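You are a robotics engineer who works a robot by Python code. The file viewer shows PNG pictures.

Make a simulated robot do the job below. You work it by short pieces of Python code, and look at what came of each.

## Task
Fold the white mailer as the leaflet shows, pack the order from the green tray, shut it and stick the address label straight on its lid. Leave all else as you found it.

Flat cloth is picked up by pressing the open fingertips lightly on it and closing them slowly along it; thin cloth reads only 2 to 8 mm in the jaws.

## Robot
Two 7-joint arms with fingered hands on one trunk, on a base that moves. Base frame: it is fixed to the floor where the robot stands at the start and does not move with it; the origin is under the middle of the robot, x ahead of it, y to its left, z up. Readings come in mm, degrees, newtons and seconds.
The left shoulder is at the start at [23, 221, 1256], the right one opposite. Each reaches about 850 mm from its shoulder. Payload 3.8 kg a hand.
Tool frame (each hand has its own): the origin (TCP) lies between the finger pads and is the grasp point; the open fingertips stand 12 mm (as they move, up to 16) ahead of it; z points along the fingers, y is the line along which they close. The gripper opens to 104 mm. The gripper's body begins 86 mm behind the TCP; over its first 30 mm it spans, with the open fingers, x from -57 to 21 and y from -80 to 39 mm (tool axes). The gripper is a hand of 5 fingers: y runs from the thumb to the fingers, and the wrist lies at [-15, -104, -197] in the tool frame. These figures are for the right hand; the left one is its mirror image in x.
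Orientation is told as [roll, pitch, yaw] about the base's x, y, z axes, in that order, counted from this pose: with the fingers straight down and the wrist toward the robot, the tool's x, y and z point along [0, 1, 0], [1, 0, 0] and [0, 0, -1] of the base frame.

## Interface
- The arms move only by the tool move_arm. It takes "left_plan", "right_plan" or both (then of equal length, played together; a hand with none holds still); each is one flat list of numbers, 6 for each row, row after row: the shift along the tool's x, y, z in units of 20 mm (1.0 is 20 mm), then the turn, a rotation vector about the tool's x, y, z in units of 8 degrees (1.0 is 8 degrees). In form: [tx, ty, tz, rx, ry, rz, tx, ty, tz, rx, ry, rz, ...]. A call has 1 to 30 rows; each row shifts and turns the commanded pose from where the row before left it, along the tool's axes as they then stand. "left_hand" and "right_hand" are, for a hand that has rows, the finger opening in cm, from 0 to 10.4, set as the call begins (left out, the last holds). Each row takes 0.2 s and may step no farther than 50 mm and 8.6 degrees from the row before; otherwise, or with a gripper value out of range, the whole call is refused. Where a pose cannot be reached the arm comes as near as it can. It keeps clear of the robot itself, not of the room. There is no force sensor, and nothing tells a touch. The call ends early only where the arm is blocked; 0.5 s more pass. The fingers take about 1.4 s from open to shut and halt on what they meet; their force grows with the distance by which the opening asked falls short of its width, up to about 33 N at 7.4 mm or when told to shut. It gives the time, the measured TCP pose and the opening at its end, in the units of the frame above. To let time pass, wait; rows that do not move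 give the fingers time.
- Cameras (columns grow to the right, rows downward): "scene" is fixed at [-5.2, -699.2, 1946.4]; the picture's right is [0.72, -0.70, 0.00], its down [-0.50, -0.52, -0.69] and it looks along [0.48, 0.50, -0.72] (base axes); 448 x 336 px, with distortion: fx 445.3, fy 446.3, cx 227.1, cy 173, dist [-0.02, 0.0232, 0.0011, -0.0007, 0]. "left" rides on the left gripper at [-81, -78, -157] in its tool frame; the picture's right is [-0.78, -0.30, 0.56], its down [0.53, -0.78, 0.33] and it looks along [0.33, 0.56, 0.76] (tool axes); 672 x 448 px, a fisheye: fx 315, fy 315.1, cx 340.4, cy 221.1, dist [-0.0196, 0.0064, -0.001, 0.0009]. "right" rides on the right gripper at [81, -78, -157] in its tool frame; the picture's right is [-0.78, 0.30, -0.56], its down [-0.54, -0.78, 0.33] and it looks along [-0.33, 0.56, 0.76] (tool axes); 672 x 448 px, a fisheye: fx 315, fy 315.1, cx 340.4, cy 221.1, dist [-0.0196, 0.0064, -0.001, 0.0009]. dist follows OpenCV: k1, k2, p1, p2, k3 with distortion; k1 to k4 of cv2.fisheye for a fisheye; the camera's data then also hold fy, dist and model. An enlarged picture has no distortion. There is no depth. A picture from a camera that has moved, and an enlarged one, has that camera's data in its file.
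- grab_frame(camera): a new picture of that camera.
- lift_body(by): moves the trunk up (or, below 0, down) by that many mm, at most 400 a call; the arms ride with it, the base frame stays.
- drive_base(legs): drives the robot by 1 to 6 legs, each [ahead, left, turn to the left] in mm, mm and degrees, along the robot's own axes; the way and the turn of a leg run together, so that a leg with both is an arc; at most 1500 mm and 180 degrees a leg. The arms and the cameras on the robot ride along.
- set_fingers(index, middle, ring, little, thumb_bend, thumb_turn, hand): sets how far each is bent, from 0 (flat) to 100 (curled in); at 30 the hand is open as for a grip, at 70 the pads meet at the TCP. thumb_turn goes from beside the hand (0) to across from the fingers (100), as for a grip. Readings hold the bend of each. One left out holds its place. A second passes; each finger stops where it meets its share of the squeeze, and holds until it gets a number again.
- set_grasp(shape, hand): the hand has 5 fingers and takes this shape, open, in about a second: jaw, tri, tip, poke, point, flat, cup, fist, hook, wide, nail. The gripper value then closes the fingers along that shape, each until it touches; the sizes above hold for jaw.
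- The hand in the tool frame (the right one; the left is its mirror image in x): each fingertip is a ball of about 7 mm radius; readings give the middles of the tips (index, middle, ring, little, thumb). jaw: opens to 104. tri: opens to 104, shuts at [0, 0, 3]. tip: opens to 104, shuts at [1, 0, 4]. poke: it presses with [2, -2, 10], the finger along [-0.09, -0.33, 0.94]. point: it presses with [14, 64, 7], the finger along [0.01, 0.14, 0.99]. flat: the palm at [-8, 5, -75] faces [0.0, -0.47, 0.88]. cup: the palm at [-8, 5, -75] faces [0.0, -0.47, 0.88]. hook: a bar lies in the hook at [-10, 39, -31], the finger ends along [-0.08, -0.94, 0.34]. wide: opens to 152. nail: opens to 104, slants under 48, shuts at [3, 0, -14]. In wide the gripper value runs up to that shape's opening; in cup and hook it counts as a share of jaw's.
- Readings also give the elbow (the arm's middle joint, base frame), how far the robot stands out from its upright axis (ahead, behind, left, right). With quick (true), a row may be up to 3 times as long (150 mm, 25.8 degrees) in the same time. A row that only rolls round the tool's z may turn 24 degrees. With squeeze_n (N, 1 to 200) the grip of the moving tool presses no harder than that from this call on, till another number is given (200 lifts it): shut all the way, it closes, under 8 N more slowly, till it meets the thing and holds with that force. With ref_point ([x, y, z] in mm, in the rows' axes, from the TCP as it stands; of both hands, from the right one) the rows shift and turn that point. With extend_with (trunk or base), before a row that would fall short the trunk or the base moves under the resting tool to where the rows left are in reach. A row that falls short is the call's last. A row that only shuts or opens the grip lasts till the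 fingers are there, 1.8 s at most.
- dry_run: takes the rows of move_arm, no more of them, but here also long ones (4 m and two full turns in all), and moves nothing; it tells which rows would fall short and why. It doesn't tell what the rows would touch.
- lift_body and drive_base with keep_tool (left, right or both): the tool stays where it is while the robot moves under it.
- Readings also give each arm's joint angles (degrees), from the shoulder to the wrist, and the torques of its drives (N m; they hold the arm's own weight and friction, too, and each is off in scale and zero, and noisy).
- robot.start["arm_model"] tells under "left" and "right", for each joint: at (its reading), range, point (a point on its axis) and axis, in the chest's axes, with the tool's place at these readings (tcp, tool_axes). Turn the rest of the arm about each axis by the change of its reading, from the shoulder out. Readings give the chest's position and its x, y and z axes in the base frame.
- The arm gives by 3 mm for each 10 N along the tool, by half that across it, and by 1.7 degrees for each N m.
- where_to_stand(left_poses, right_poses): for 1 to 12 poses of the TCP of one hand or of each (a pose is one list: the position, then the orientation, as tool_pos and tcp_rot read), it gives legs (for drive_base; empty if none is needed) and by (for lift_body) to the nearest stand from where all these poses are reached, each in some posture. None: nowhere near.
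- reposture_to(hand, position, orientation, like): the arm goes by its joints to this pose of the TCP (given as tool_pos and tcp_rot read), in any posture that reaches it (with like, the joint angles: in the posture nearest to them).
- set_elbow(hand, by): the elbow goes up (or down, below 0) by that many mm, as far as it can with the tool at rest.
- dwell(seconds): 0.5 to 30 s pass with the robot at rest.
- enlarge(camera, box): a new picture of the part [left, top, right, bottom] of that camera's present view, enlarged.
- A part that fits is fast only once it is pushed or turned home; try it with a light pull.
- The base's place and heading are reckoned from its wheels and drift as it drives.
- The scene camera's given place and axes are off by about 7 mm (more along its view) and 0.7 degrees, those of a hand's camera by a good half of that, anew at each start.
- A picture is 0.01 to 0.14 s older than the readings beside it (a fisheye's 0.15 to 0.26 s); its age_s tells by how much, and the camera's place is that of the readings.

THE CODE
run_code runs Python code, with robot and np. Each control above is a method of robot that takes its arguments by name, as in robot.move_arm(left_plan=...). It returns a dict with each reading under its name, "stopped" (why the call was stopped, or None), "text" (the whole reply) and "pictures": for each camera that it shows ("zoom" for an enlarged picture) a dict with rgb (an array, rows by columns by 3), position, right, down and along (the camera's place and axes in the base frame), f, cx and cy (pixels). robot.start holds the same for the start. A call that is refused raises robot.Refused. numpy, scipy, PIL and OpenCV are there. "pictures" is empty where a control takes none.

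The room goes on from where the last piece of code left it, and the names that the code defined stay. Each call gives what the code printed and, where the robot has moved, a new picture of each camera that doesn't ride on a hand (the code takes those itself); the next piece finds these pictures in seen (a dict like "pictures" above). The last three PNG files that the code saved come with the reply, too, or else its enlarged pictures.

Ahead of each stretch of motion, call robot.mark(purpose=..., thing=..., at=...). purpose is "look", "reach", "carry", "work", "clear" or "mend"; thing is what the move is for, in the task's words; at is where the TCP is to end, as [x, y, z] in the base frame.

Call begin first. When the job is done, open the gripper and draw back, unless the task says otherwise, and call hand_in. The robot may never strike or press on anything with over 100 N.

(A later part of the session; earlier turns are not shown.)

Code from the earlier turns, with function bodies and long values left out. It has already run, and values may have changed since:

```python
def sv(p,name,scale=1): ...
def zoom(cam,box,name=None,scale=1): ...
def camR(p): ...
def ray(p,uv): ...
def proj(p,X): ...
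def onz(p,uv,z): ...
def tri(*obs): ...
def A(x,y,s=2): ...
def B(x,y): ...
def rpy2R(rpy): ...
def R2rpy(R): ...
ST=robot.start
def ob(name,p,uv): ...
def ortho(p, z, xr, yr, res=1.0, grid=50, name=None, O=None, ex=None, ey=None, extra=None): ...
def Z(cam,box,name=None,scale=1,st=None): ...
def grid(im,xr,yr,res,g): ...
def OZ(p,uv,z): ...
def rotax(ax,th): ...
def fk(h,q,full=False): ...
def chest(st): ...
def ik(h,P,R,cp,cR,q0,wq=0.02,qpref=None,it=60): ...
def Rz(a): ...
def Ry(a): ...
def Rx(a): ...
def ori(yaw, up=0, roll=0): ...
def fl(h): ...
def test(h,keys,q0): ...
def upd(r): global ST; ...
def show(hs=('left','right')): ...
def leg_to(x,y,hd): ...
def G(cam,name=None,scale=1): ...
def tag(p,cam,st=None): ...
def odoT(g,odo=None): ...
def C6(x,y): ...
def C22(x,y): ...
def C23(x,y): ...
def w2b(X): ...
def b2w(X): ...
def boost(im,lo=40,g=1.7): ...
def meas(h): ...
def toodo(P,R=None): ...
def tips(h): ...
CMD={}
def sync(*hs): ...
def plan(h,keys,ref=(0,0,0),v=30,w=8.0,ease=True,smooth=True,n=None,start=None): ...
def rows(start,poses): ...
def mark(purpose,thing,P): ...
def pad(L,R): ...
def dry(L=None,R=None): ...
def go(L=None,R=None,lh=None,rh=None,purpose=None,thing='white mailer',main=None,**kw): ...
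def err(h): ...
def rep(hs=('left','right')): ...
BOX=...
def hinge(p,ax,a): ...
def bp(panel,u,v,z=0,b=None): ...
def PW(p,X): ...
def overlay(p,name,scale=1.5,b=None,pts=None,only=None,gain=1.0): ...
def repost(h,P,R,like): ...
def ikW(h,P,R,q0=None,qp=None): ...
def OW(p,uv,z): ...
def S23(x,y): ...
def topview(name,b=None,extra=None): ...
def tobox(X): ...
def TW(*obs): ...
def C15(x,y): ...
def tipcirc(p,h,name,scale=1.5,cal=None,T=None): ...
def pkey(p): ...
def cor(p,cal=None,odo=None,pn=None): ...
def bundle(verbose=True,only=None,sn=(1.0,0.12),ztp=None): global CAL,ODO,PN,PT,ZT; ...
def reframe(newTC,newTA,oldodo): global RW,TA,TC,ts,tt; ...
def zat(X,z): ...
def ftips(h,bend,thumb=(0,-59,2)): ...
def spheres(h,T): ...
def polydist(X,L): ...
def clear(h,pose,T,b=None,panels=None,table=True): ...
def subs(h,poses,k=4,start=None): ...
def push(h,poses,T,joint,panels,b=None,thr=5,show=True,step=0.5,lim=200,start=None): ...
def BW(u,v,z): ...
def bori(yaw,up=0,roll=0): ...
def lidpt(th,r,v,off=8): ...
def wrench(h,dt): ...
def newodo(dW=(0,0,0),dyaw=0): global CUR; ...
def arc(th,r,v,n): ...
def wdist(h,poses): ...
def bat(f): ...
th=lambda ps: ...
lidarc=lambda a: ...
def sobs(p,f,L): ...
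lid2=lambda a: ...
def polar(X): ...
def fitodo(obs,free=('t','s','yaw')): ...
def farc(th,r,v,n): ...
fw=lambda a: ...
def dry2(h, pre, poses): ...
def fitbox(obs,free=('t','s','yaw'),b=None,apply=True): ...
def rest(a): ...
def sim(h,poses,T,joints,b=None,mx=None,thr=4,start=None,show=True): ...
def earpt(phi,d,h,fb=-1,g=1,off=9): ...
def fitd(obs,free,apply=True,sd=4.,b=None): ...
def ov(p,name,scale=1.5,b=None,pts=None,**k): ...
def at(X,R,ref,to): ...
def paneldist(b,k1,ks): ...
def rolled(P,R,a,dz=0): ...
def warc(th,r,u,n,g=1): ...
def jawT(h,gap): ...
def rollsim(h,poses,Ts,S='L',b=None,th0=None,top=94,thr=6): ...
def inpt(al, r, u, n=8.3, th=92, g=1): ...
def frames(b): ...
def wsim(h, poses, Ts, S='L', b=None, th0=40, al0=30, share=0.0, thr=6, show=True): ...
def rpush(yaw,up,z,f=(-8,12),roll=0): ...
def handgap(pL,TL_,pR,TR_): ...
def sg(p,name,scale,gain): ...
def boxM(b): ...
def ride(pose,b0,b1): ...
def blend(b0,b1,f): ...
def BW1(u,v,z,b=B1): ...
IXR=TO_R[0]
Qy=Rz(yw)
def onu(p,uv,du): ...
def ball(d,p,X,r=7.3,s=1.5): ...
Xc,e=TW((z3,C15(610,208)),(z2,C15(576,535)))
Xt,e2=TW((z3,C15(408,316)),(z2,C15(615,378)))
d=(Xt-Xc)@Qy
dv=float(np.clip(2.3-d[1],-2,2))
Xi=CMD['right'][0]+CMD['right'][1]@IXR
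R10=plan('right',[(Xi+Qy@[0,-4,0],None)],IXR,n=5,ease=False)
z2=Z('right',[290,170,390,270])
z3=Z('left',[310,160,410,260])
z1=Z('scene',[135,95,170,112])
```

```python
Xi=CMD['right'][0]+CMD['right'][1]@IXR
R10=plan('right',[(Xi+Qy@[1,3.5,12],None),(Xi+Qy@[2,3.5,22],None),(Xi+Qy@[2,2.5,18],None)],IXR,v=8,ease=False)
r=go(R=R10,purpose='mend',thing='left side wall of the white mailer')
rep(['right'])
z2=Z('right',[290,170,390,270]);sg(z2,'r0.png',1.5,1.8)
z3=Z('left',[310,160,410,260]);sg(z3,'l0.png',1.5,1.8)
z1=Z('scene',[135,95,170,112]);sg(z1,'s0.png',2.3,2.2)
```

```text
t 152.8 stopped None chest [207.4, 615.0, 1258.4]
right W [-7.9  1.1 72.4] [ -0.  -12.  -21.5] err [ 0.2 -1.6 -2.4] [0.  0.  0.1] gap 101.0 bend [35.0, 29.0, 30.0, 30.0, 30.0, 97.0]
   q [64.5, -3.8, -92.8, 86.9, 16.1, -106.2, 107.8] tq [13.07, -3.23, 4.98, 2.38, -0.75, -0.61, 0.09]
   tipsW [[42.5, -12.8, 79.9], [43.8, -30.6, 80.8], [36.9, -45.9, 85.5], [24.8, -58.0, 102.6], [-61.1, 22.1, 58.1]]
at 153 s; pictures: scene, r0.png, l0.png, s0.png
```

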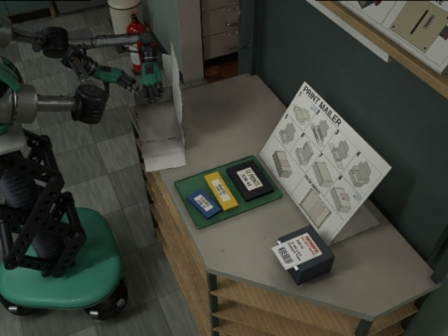

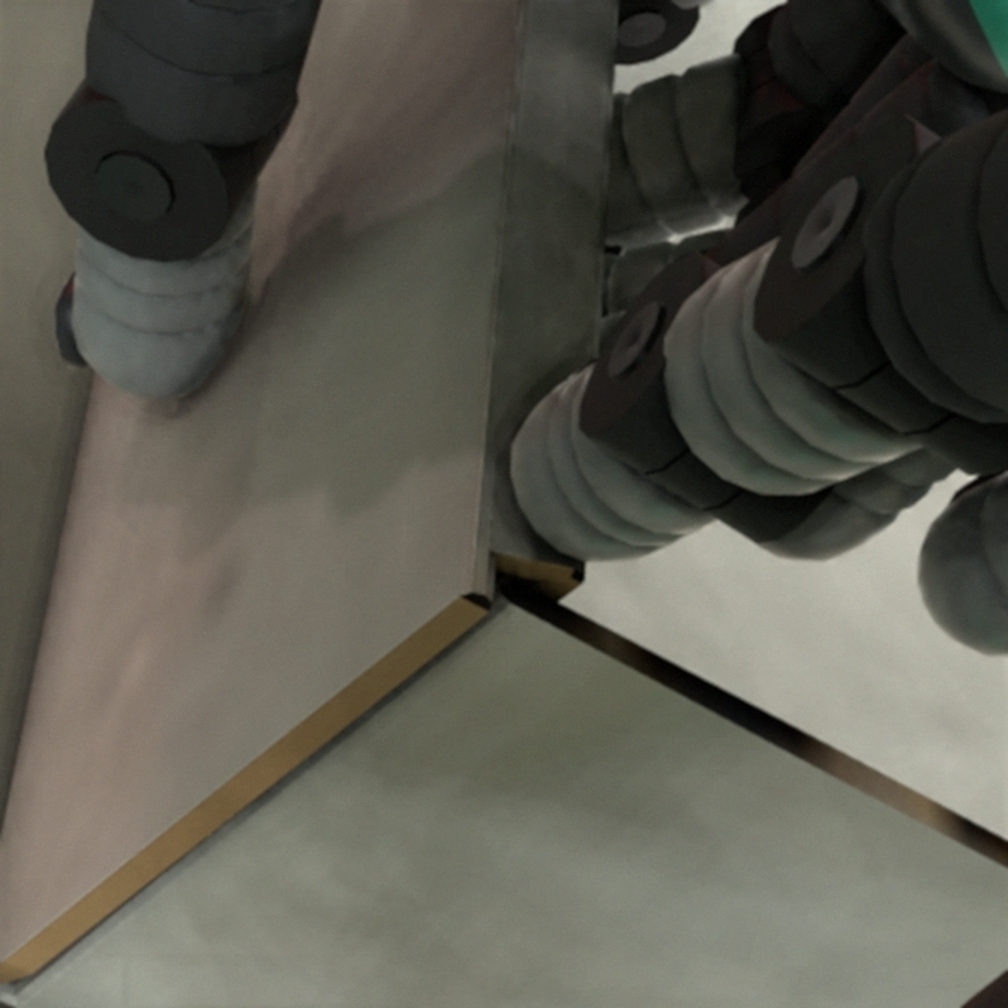

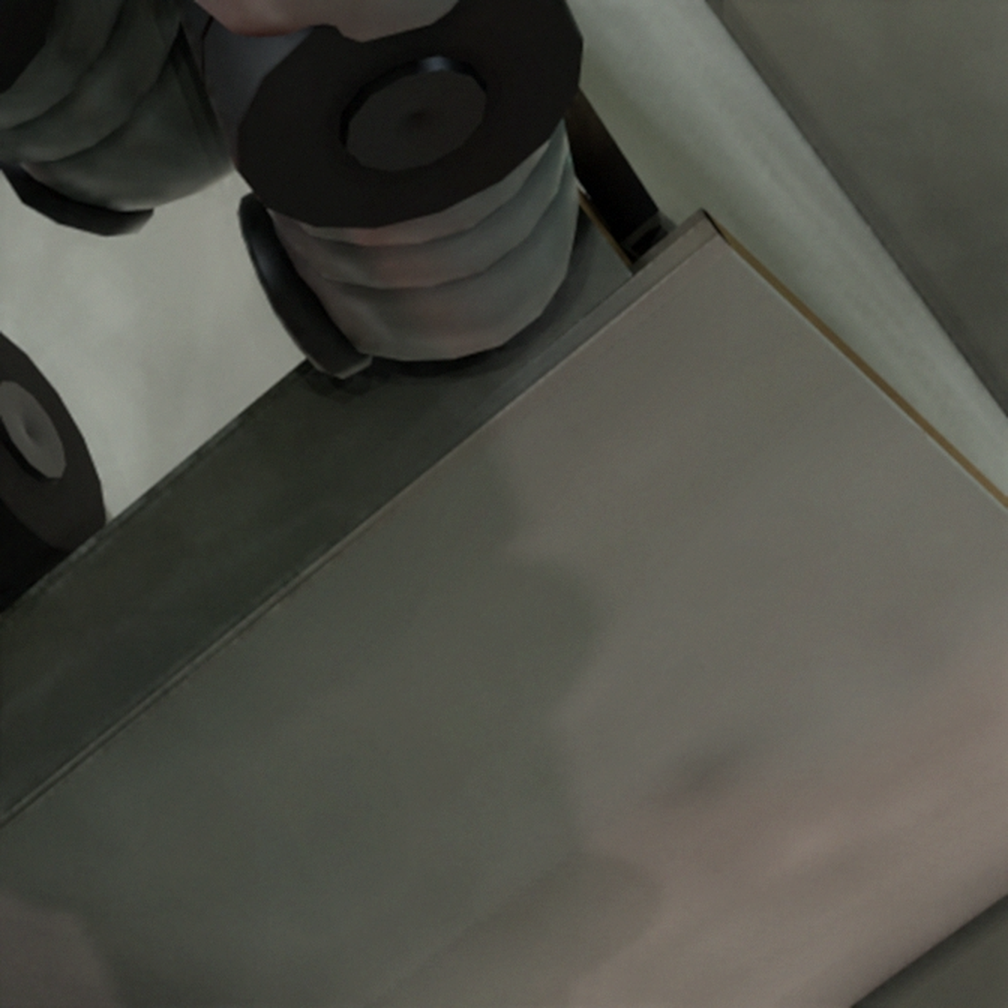

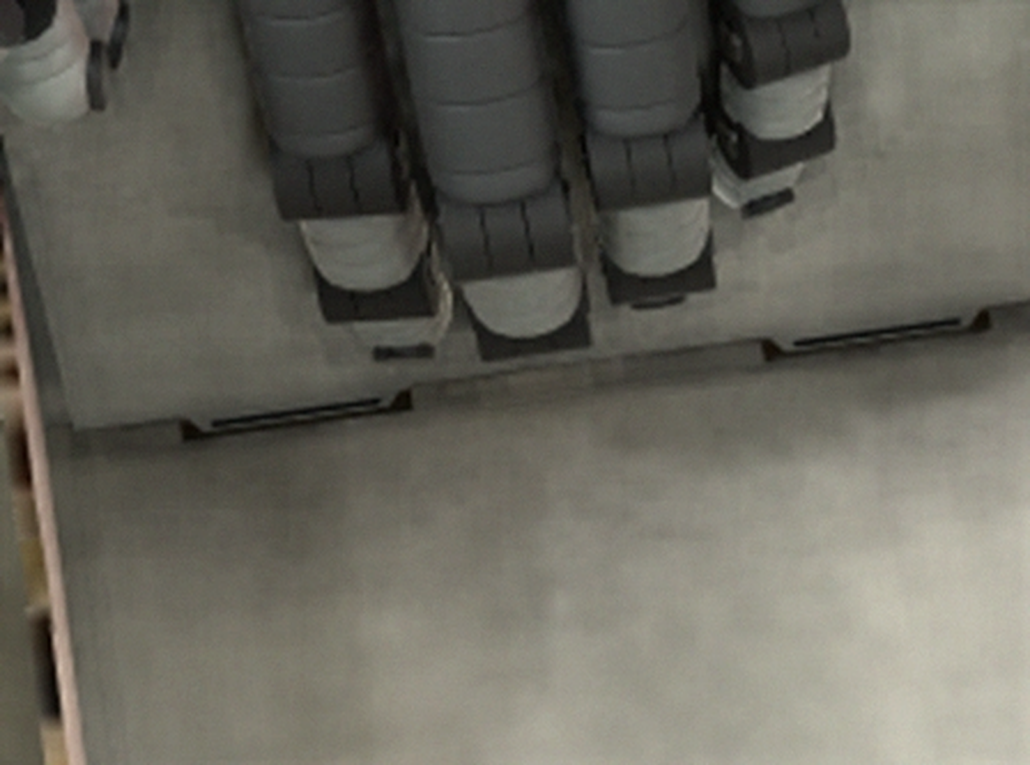

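```python
Xo,e=TW((z3,C15(712,222)),(z2,C15(476,598)));Xt,e2=TW((z3,C15(448,238)),(z2,C15(592,478)));print((Xt-Xo)@Qy,e,e2)
for nm,uv,du in (('outer top out',(462,596),0),('spine top a',(497,553),4.4),('spine top b',(573,566),4.4),('corner',(583,580),4.4)):
    print(nm,onu(z2,C15(*uv),du))
upd(robot.dwell(seconds=0.5));rep(['right']);print(ST['right_fingertips'])
```

```text
[ 9.5 -4.3  6.4] [0.3, 0.3] [0.6, 0.6]
outer top out [[ 0.   0.7 -0.3]]
spine top a [[ 4.4 -1.2  0.8]]
spine top b [[ 4.4 -6.1  3.2]]
corner [[ 4.4 -7.6  2.5]]
t 153.3 stopped None chest [207.5, 614.8, 1258.4]
right W [-7.4  2.  71.7] [ -0.  -12.  -21.6] err [ 0.8 -0.6 -3.1] [ 0.  0. -0.] gap 101.3 bend [31.0, 29.0, 30.0, 30.0, 30.0, 97.0]
   q [64.5, -3.7, -92.7, 86.8, 16.2, -106.1, 107.8] tq [13.44, -4.79, 5.51, 3.08, -0.9, -0.38, 0.1]
   tipsW [[48.3, -14.3, 80.3], [44.3, -29.8, 80.1], [37.3, -45.1, 84.8], [25.3, -57.1, 101.9], [-60.5, 23.1, 57.4]]
[[5.3, 58.3, 3.6], [-10.6, 60.2, 4.2], [-27.4, 60.3, -0.6], [-43.0, 57.2, -18.7], [0.1, -58.9, 2.1]]
at 153 s; pictures: scene
```

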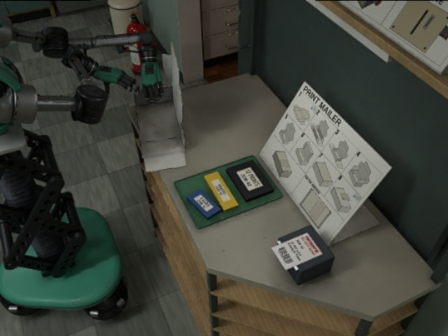

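```python
z2=Z('right',[290,170,390,270]);sg(z2,'r0.png',1.5,1.8)
z3=Z('left',[310,160,410,260]);sg(z3,'l0.png',1.5,1.8)
```

```text
at 153 s; pictures: r0.png, l0.png
```

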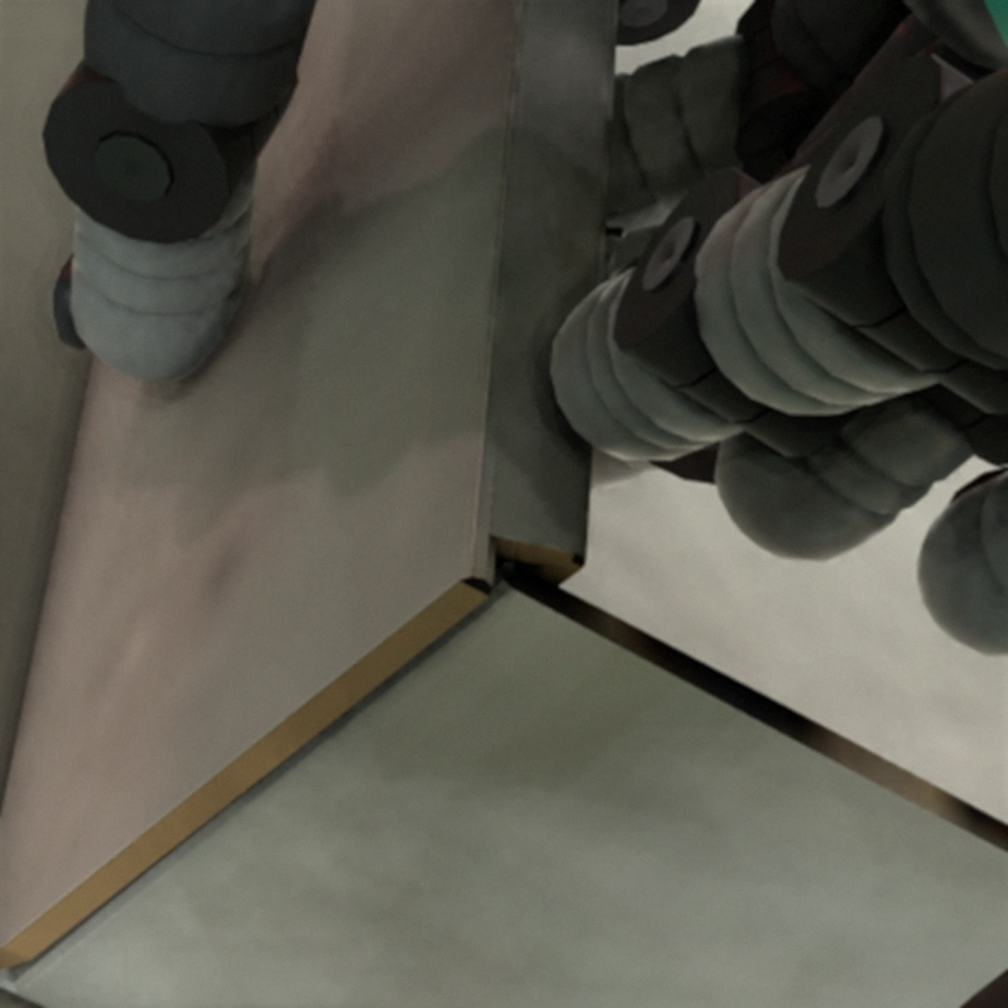

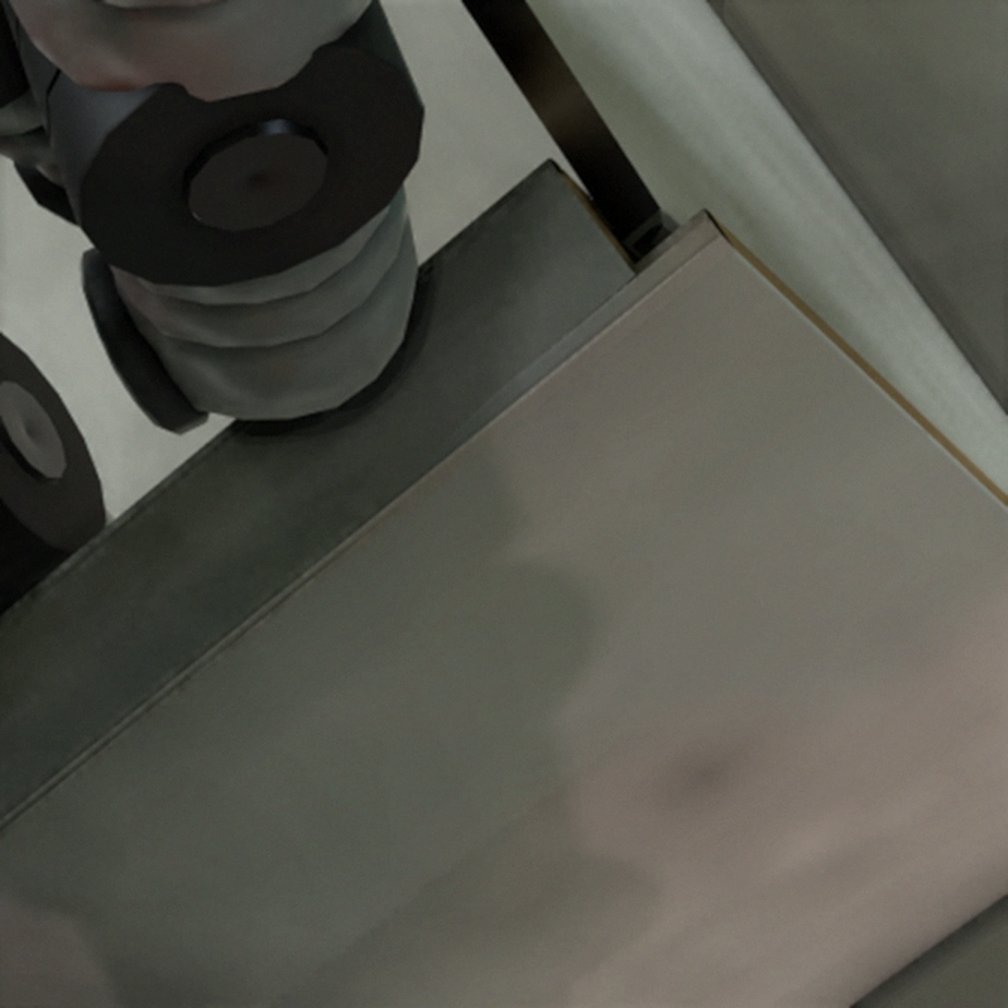

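```python
Xi=CMD['right'][0]+CMD['right'][1]@IXR
R10=plan('right',[(Xi+Qy@[-1,0.3,-3],None),(Xi+Qy@[-2,-2.7,-14],None)],IXR,v=3.5)
r=go(R=R10,purpose='work',thing='left side wall of the white mailer')
rep()
z2=Z('right',[290,170,390,270]);sg(z2,'r0.png',1.5,1.8)
z3=Z('left',[310,160,410,260]);sg(z3,'l0.png',1.5,1.8)
z1=Z('scene',[135,95,170,112]);sg(z1,'s0.png',2.3,2.2)
```

```text
t 155.0 stopped None chest [208.0, 614.4, 1260.6]
left W [ 90.5 -20.3  24.8] [   0.2   -0.2 -108.7] err [-0.2 -0.7  3. ] [-0.3 -0.1 -0.1] gap 11.0 bend [67.0, 68.0, 69.0, 70.0, 66.0, 100.0]
   q [53.9, 14.4, -40.0, 50.4, 75.7, -90.2, -90.5] tq [12.12, 0.07, 2.1, 2.25, -0.05, 0.13, -0.04]
   tipsW [[81.0, -28.7, 20.5], [97.2, -34.5, 21.9], [112.7, -37.3, 25.0], [127.2, -42.3, 38.4], [91.0, -10.7, 22.9]]
right W [-9.5  1.4 64.6] [  0.5 -13.3 -21.3] err [1.2 0.9 3.8] [-0.  -1.4  0.4] gap 104.0 bend [28.0, 29.0, 30.0, 30.0, 30.0, 97.0]
   q [63.6, -3.7, -94.0, 86.8, 14.3, -105.7, 108.8] tq [9.27, -1.62, 2.31, 1.48, 0.83, -0.35, -0.04]
   tipsW [[49.6, -14.5, 77.7], [42.2, -30.0, 74.3], [35.2, -45.4, 78.8], [22.8, -57.5, 95.6], [-62.4, 22.1, 49.0]]
at 155 s; pictures: scene, r0.png, l0.png, s0.png
```

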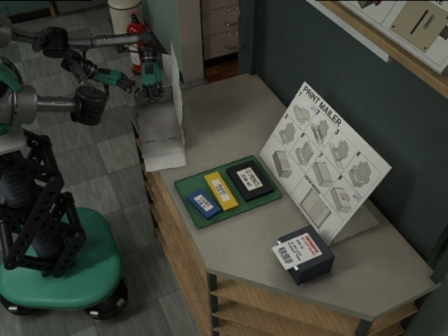

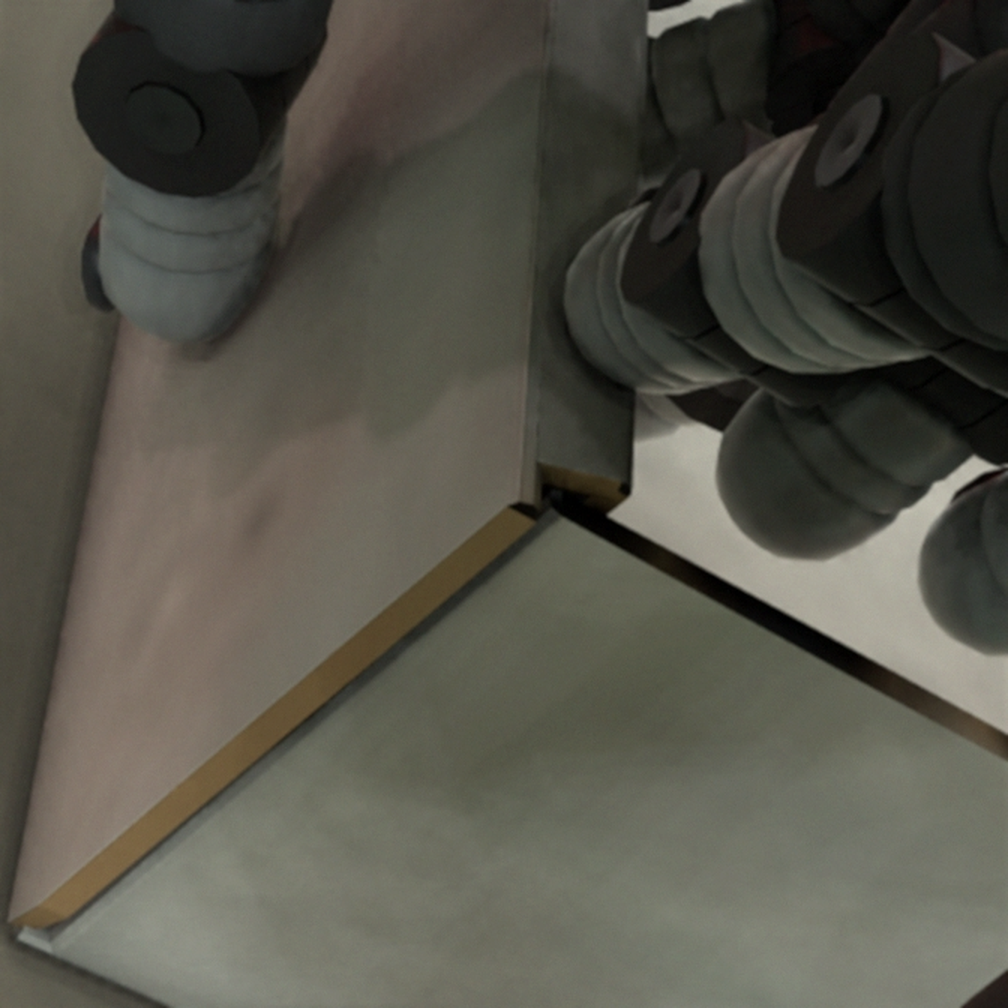

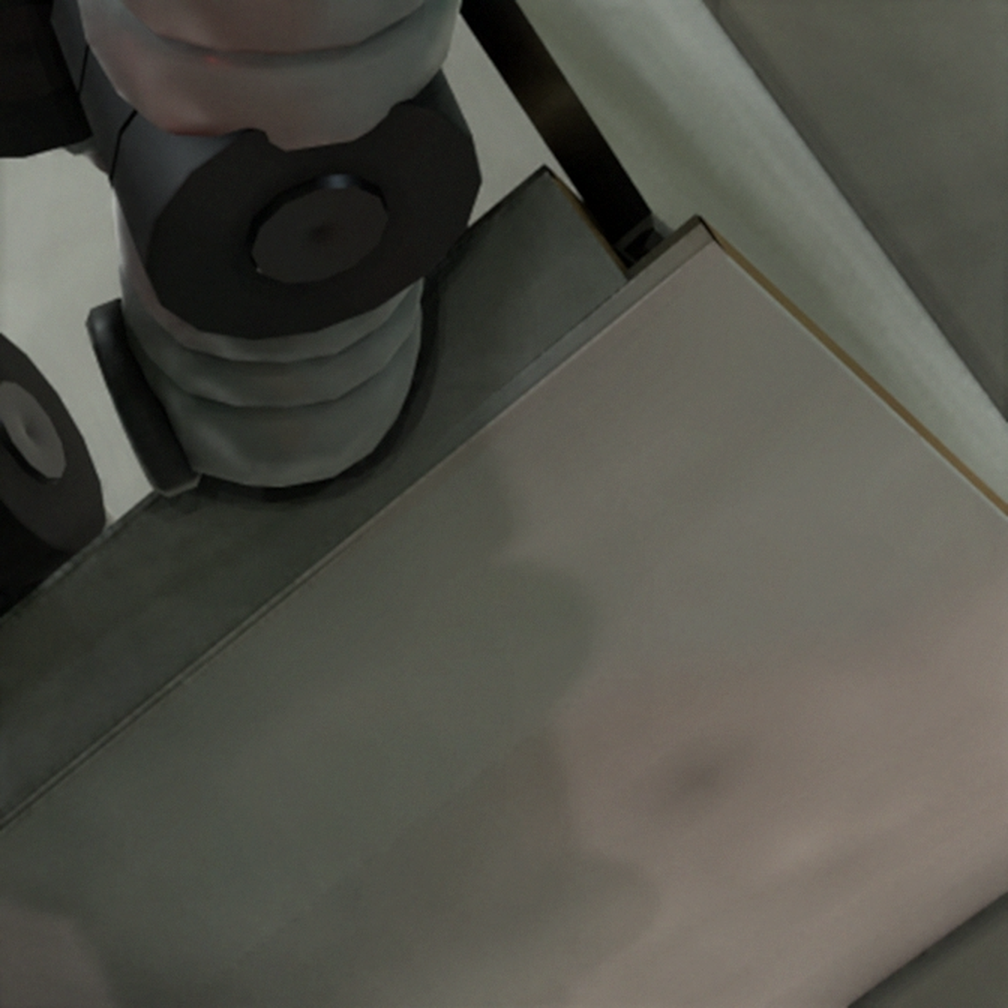

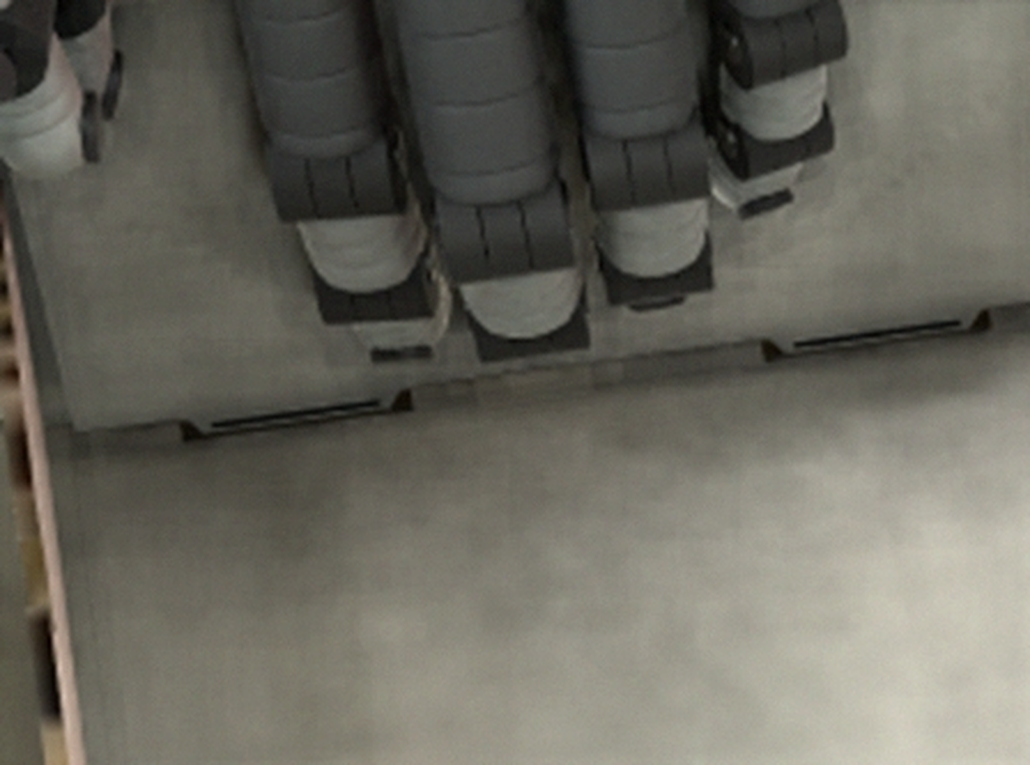

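```python
Xi=CMD['right'][0]+CMD['right'][1]@IXR
R10=plan('right',[(Xi+Qy@[-2,-5,-15],None)],IXR,v=3.5)
L10=plan('left',[(CMD['left'][0]+[0,0,-3],None)],n=len(R10),ease=False)
r=go(L=L10,R=R10,purpose='work',thing='left side wall of the white mailer',main='right')
rep()
z2=Z('right',[290,170,390,270]);sg(z2,'r0.png',1.5,1.8)
z3=Z('left',[310,160,410,260]);sg(z3,'l0.png',1.5,1.8)
z1=Z('scene',[135,95,170,112]);sg(z1,'s0.png',2.3,2.2)
```

```text
t 156.7 stopped None chest [208.5, 614.2, 1257.9]
left W [ 90.4 -20.   24.6] [   0.2   -0.2 -108.7] err [-0.3 -0.5  5.8] [-0.3 -0.1 -0.1] gap 11.1 bend [67.0, 68.0, 69.0, 70.0, 66.0, 100.0]
   q [53.9, 14.3, -40.0, 50.0, 75.6, -90.1, -90.7] tq [11.65, -0.7, 1.85, 2.45, 0.27, 0.4, -0.01]
   tipsW [[81.4, -28.8, 21.4], [97.1, -34.2, 21.7], [112.6, -37.0, 24.8], [127.1, -42.0, 38.2], [90.9, -10.7, 23.4]]
right W [-12.9  -5.9  48.8] [  0.5 -12.8 -22. ] err [ 0.9 -2.   3. ] [ 0.2 -0.9 -0.3] gap 102.8 bend [31.0, 29.0, 30.0, 30.0, 30.0, 97.0]
   q [62.1, -2.8, -94.9, 86.6, 13.5, -105.1, 110.0] tq [10.03, -5.78, 3.3, 3.7, 0.38, 0.8, -0.17]
   tipsW [[41.0, -21.4, 58.1], [38.4, -38.0, 58.0], [31.3, -53.3, 62.5], [18.9, -65.3, 79.4], [-65.7, 15.5, 33.7]]
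at 157 s; pictures: scene, r0.png, l0.png, s0.png
```

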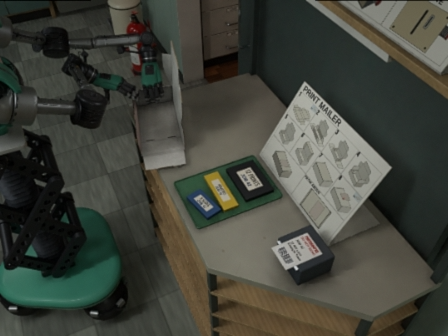

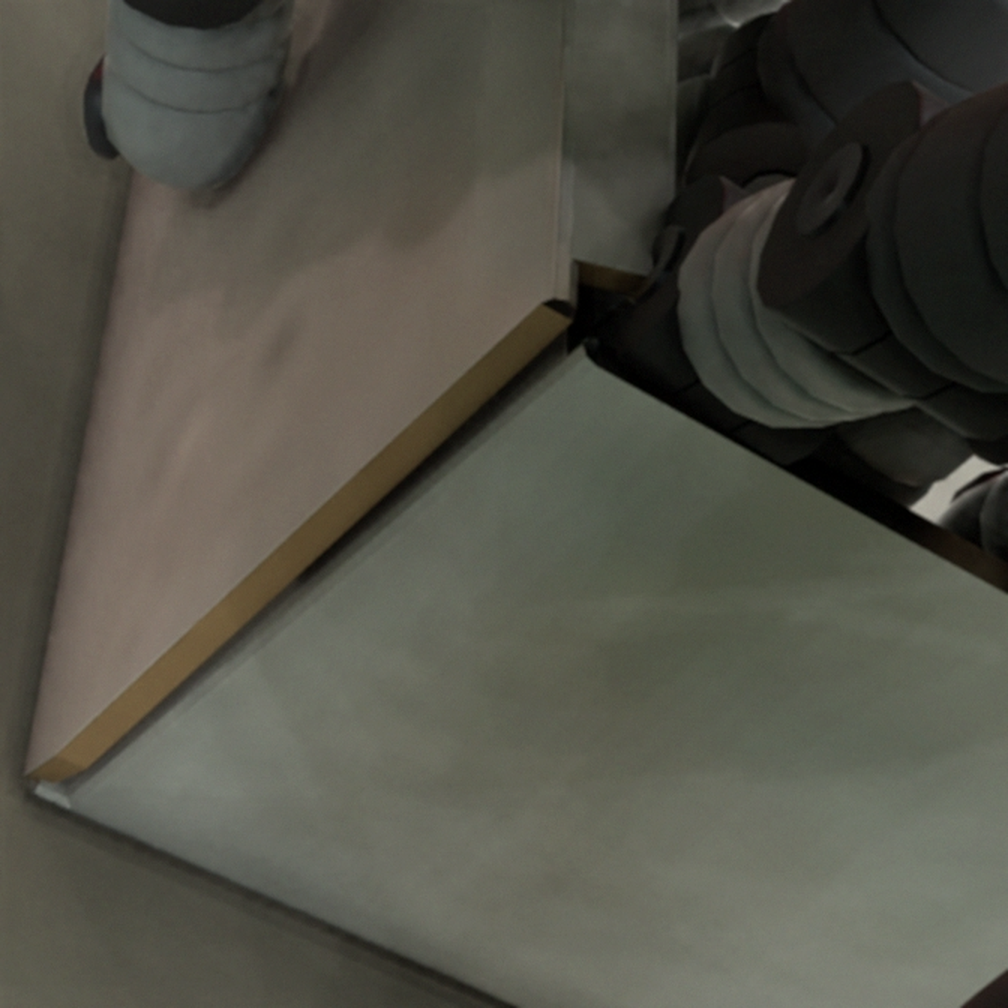

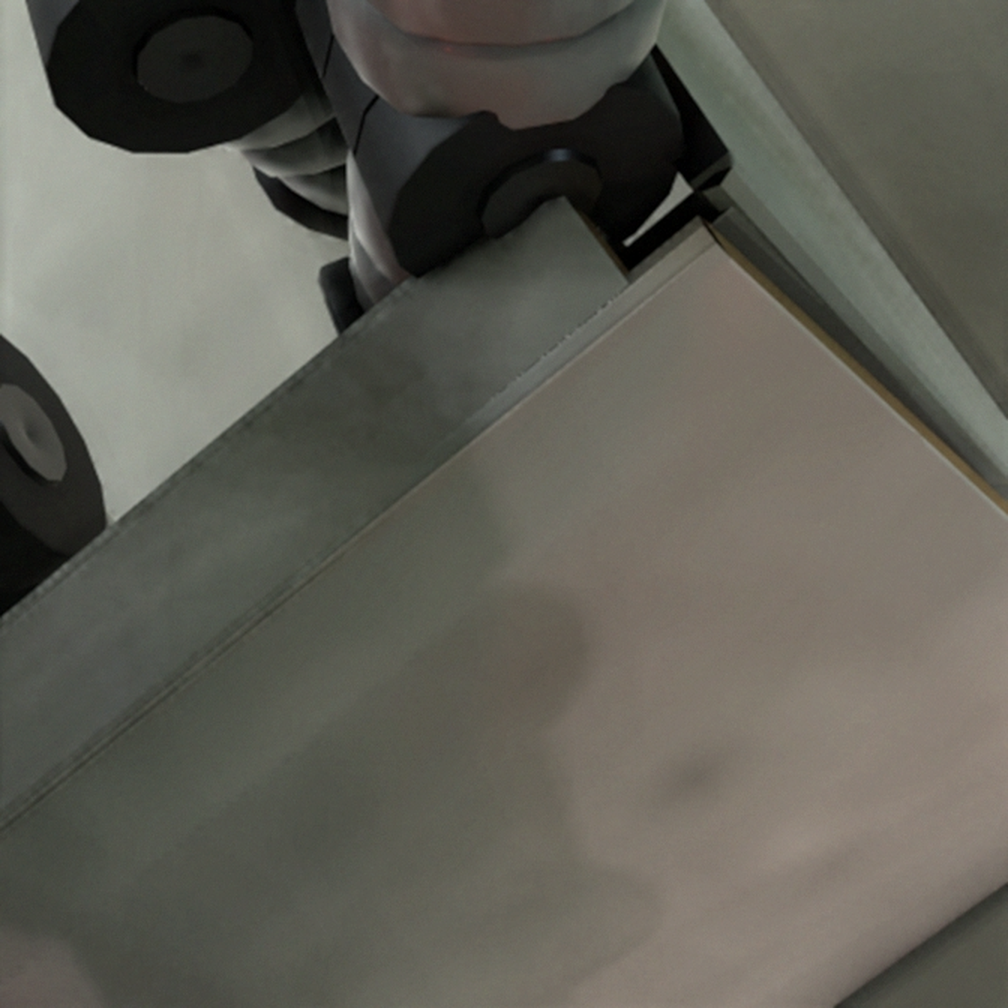

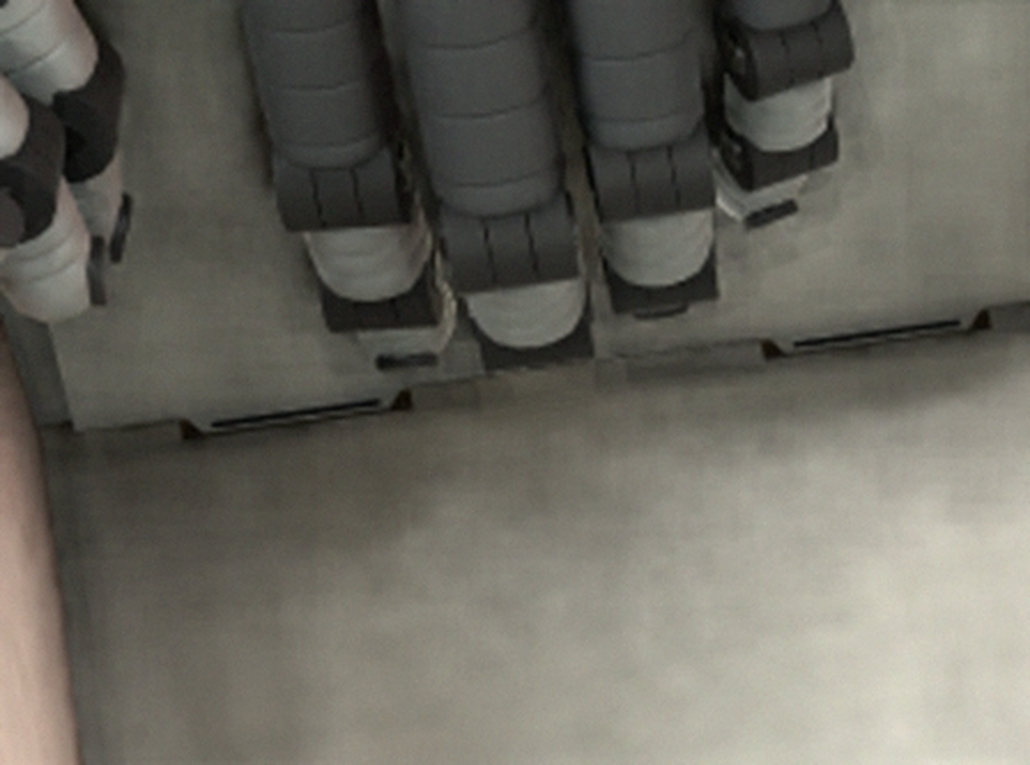

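```python
BOX.update(t=73,s=-133,yaw=-14.3)
Xi=CMD['right'][0]+CMD['right'][1]@IXR;print(tobox(Xi),tobox(CMD['left'][0]))
R10=plan('right',[(Xi+Qy@[6,-12,8],bori(-4,-6)),(BW(-48,48,75),bori(0,10))],IXR,v=16)
L10=plan('left',[(CMD['left'][0]+[0,0,6],None)],n=len(R10),ease=False)
r=go(L=L10,R=R10,purpose='clear',thing='left side wall of the white mailer',main='right')
r=go(L=[CMD['left']],lh=3.6,squeeze_n=200)
rep()
z2=Z('right',[200,60,440,300]);sg(z2,'r0.png',1.5,1.8)
z3=Z('left',[280,120,480,320]);sg(z3,'l0.png',1.5,1.8)
z1=Z('scene',[135,95,170,112]);sg(z1,'s0.png',2.3,2.2)
```

```text
[-57.4 102.3  55.1] [-10.8 114.3  18.8]
t 160.3 stopped None chest [210.7, 613.7, 1258.6]
left W [ 89.2 -19.8  24.9] [  -0.1   -0.3 -108.7] err [-1.6 -0.2  0.1] [-0.3  0.2 -0.1] gap 36.5 bend [56.0, 56.0, 56.0, 56.0, 56.0, 100.0]
   q [53.5, 14.7, -40.0, 51.2, 75.6, -90.3, -90.0] tq [17.36, 0.21, 3.91, 3.98, 0.61, 0.17, -0.07]
   tipsW [[74.8, -43.2, 21.2], [91.9, -47.4, 21.1], [107.7, -52.5, 25.4], [120.8, -58.4, 37.6], [97.4, 4.0, 22.1]]
right W [-17.9 -68.7  83.6] [  0.2  10.2 -14.2] err [ 0.8 -2.2 -4.6] [0.2 0.1 0.1] gap 102.0 bend [31.0, 29.0, 30.0, 30.0, 30.0, 97.0]
   q [62.6, 15.5, -78.9, 101.8, 35.0, -99.5, 92.3] tq [14.45, -2.27, 5.57, 3.62, -0.62, -0.16, 0.1]
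   tipsW [[37.4, -76.2, 70.6], [36.2, -93.3, 68.8], [33.0, -109.8, 73.4], [29.3, -125.1, 91.7], [-74.4, -54.4, 92.0]]
at 160 s; pictures: scene, r0.png, l0.png, s0.png
```

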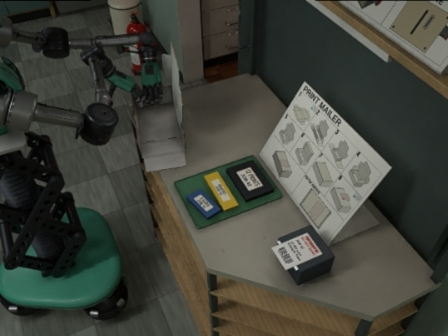

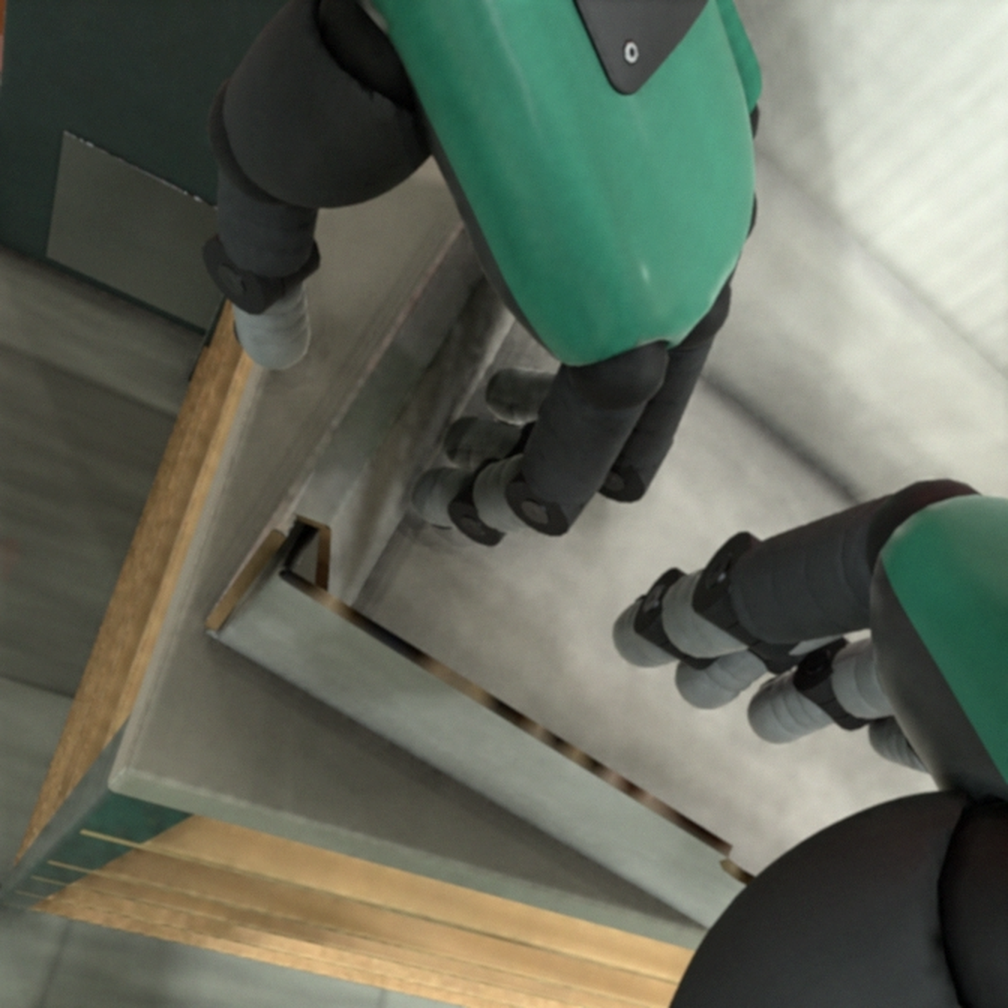

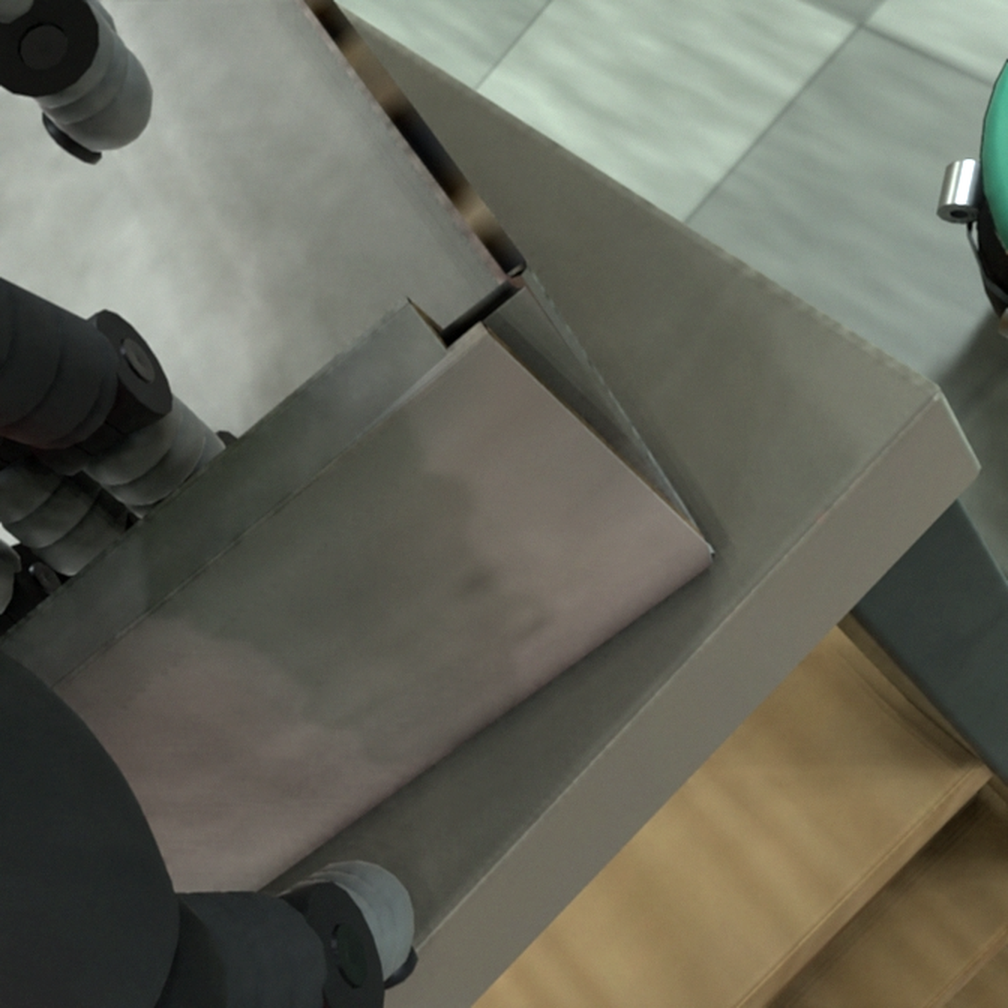

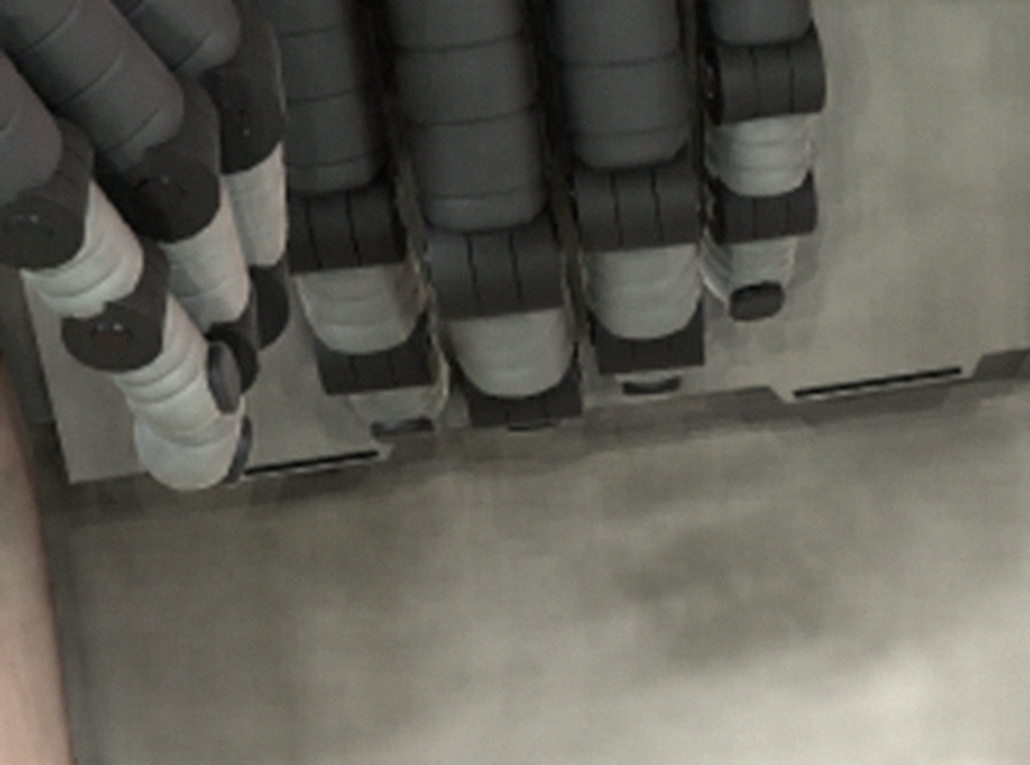

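```python
ps2=Z('scene',[100,50,200,180]);sg(ps2,'s.png',2,1.5)
obs=sobs(z2,C15,[(210,630,'oL',-76.5,117.5),(280,535,'oL',-76.5,188),(329,528,'pL',-72,194.5),(283,574,'F',-144,114),(728,851,'F',-144,11)])
obs+=sobs(z3,C15,[(712,552,'oL',-76.5,117.5),(482,325,'oL',-76.5,188),(409,299,'pL',-72,194.5),(522,266,'F',-144,114)])
C23=lambda x,y:((x+.5)/2.3-.5,(y+.5)/2.3-.5)
obs+=sobs(z1,C23,[(70,483,'iL',-69.3,262),(770,386,'iL',25,262),(990,352,'iL',54,262)])
b=fitd(obs,('t','s','yaw','F','oL','pL','iL'),b=dict(BOX,F=82,pL=55,iL=110),apply=False)
```

```text
{'t': 80.1, 's': -136.4, 'yaw': -12.9, 'F': 83.7, 'oL': 89.6, 'pL': 68.8, 'iL': 94.0} hand offsets {'left': array([ 0.3, -0.7, -0.4]), 'right': array([-1.5,  1.2,  1.2])} res [1.9 1.4 0.4 0.8 0.3 1.2 0.6 1.3 0.4 0.3 0.7 0.7]
at 160 s; pictures: s.png
```

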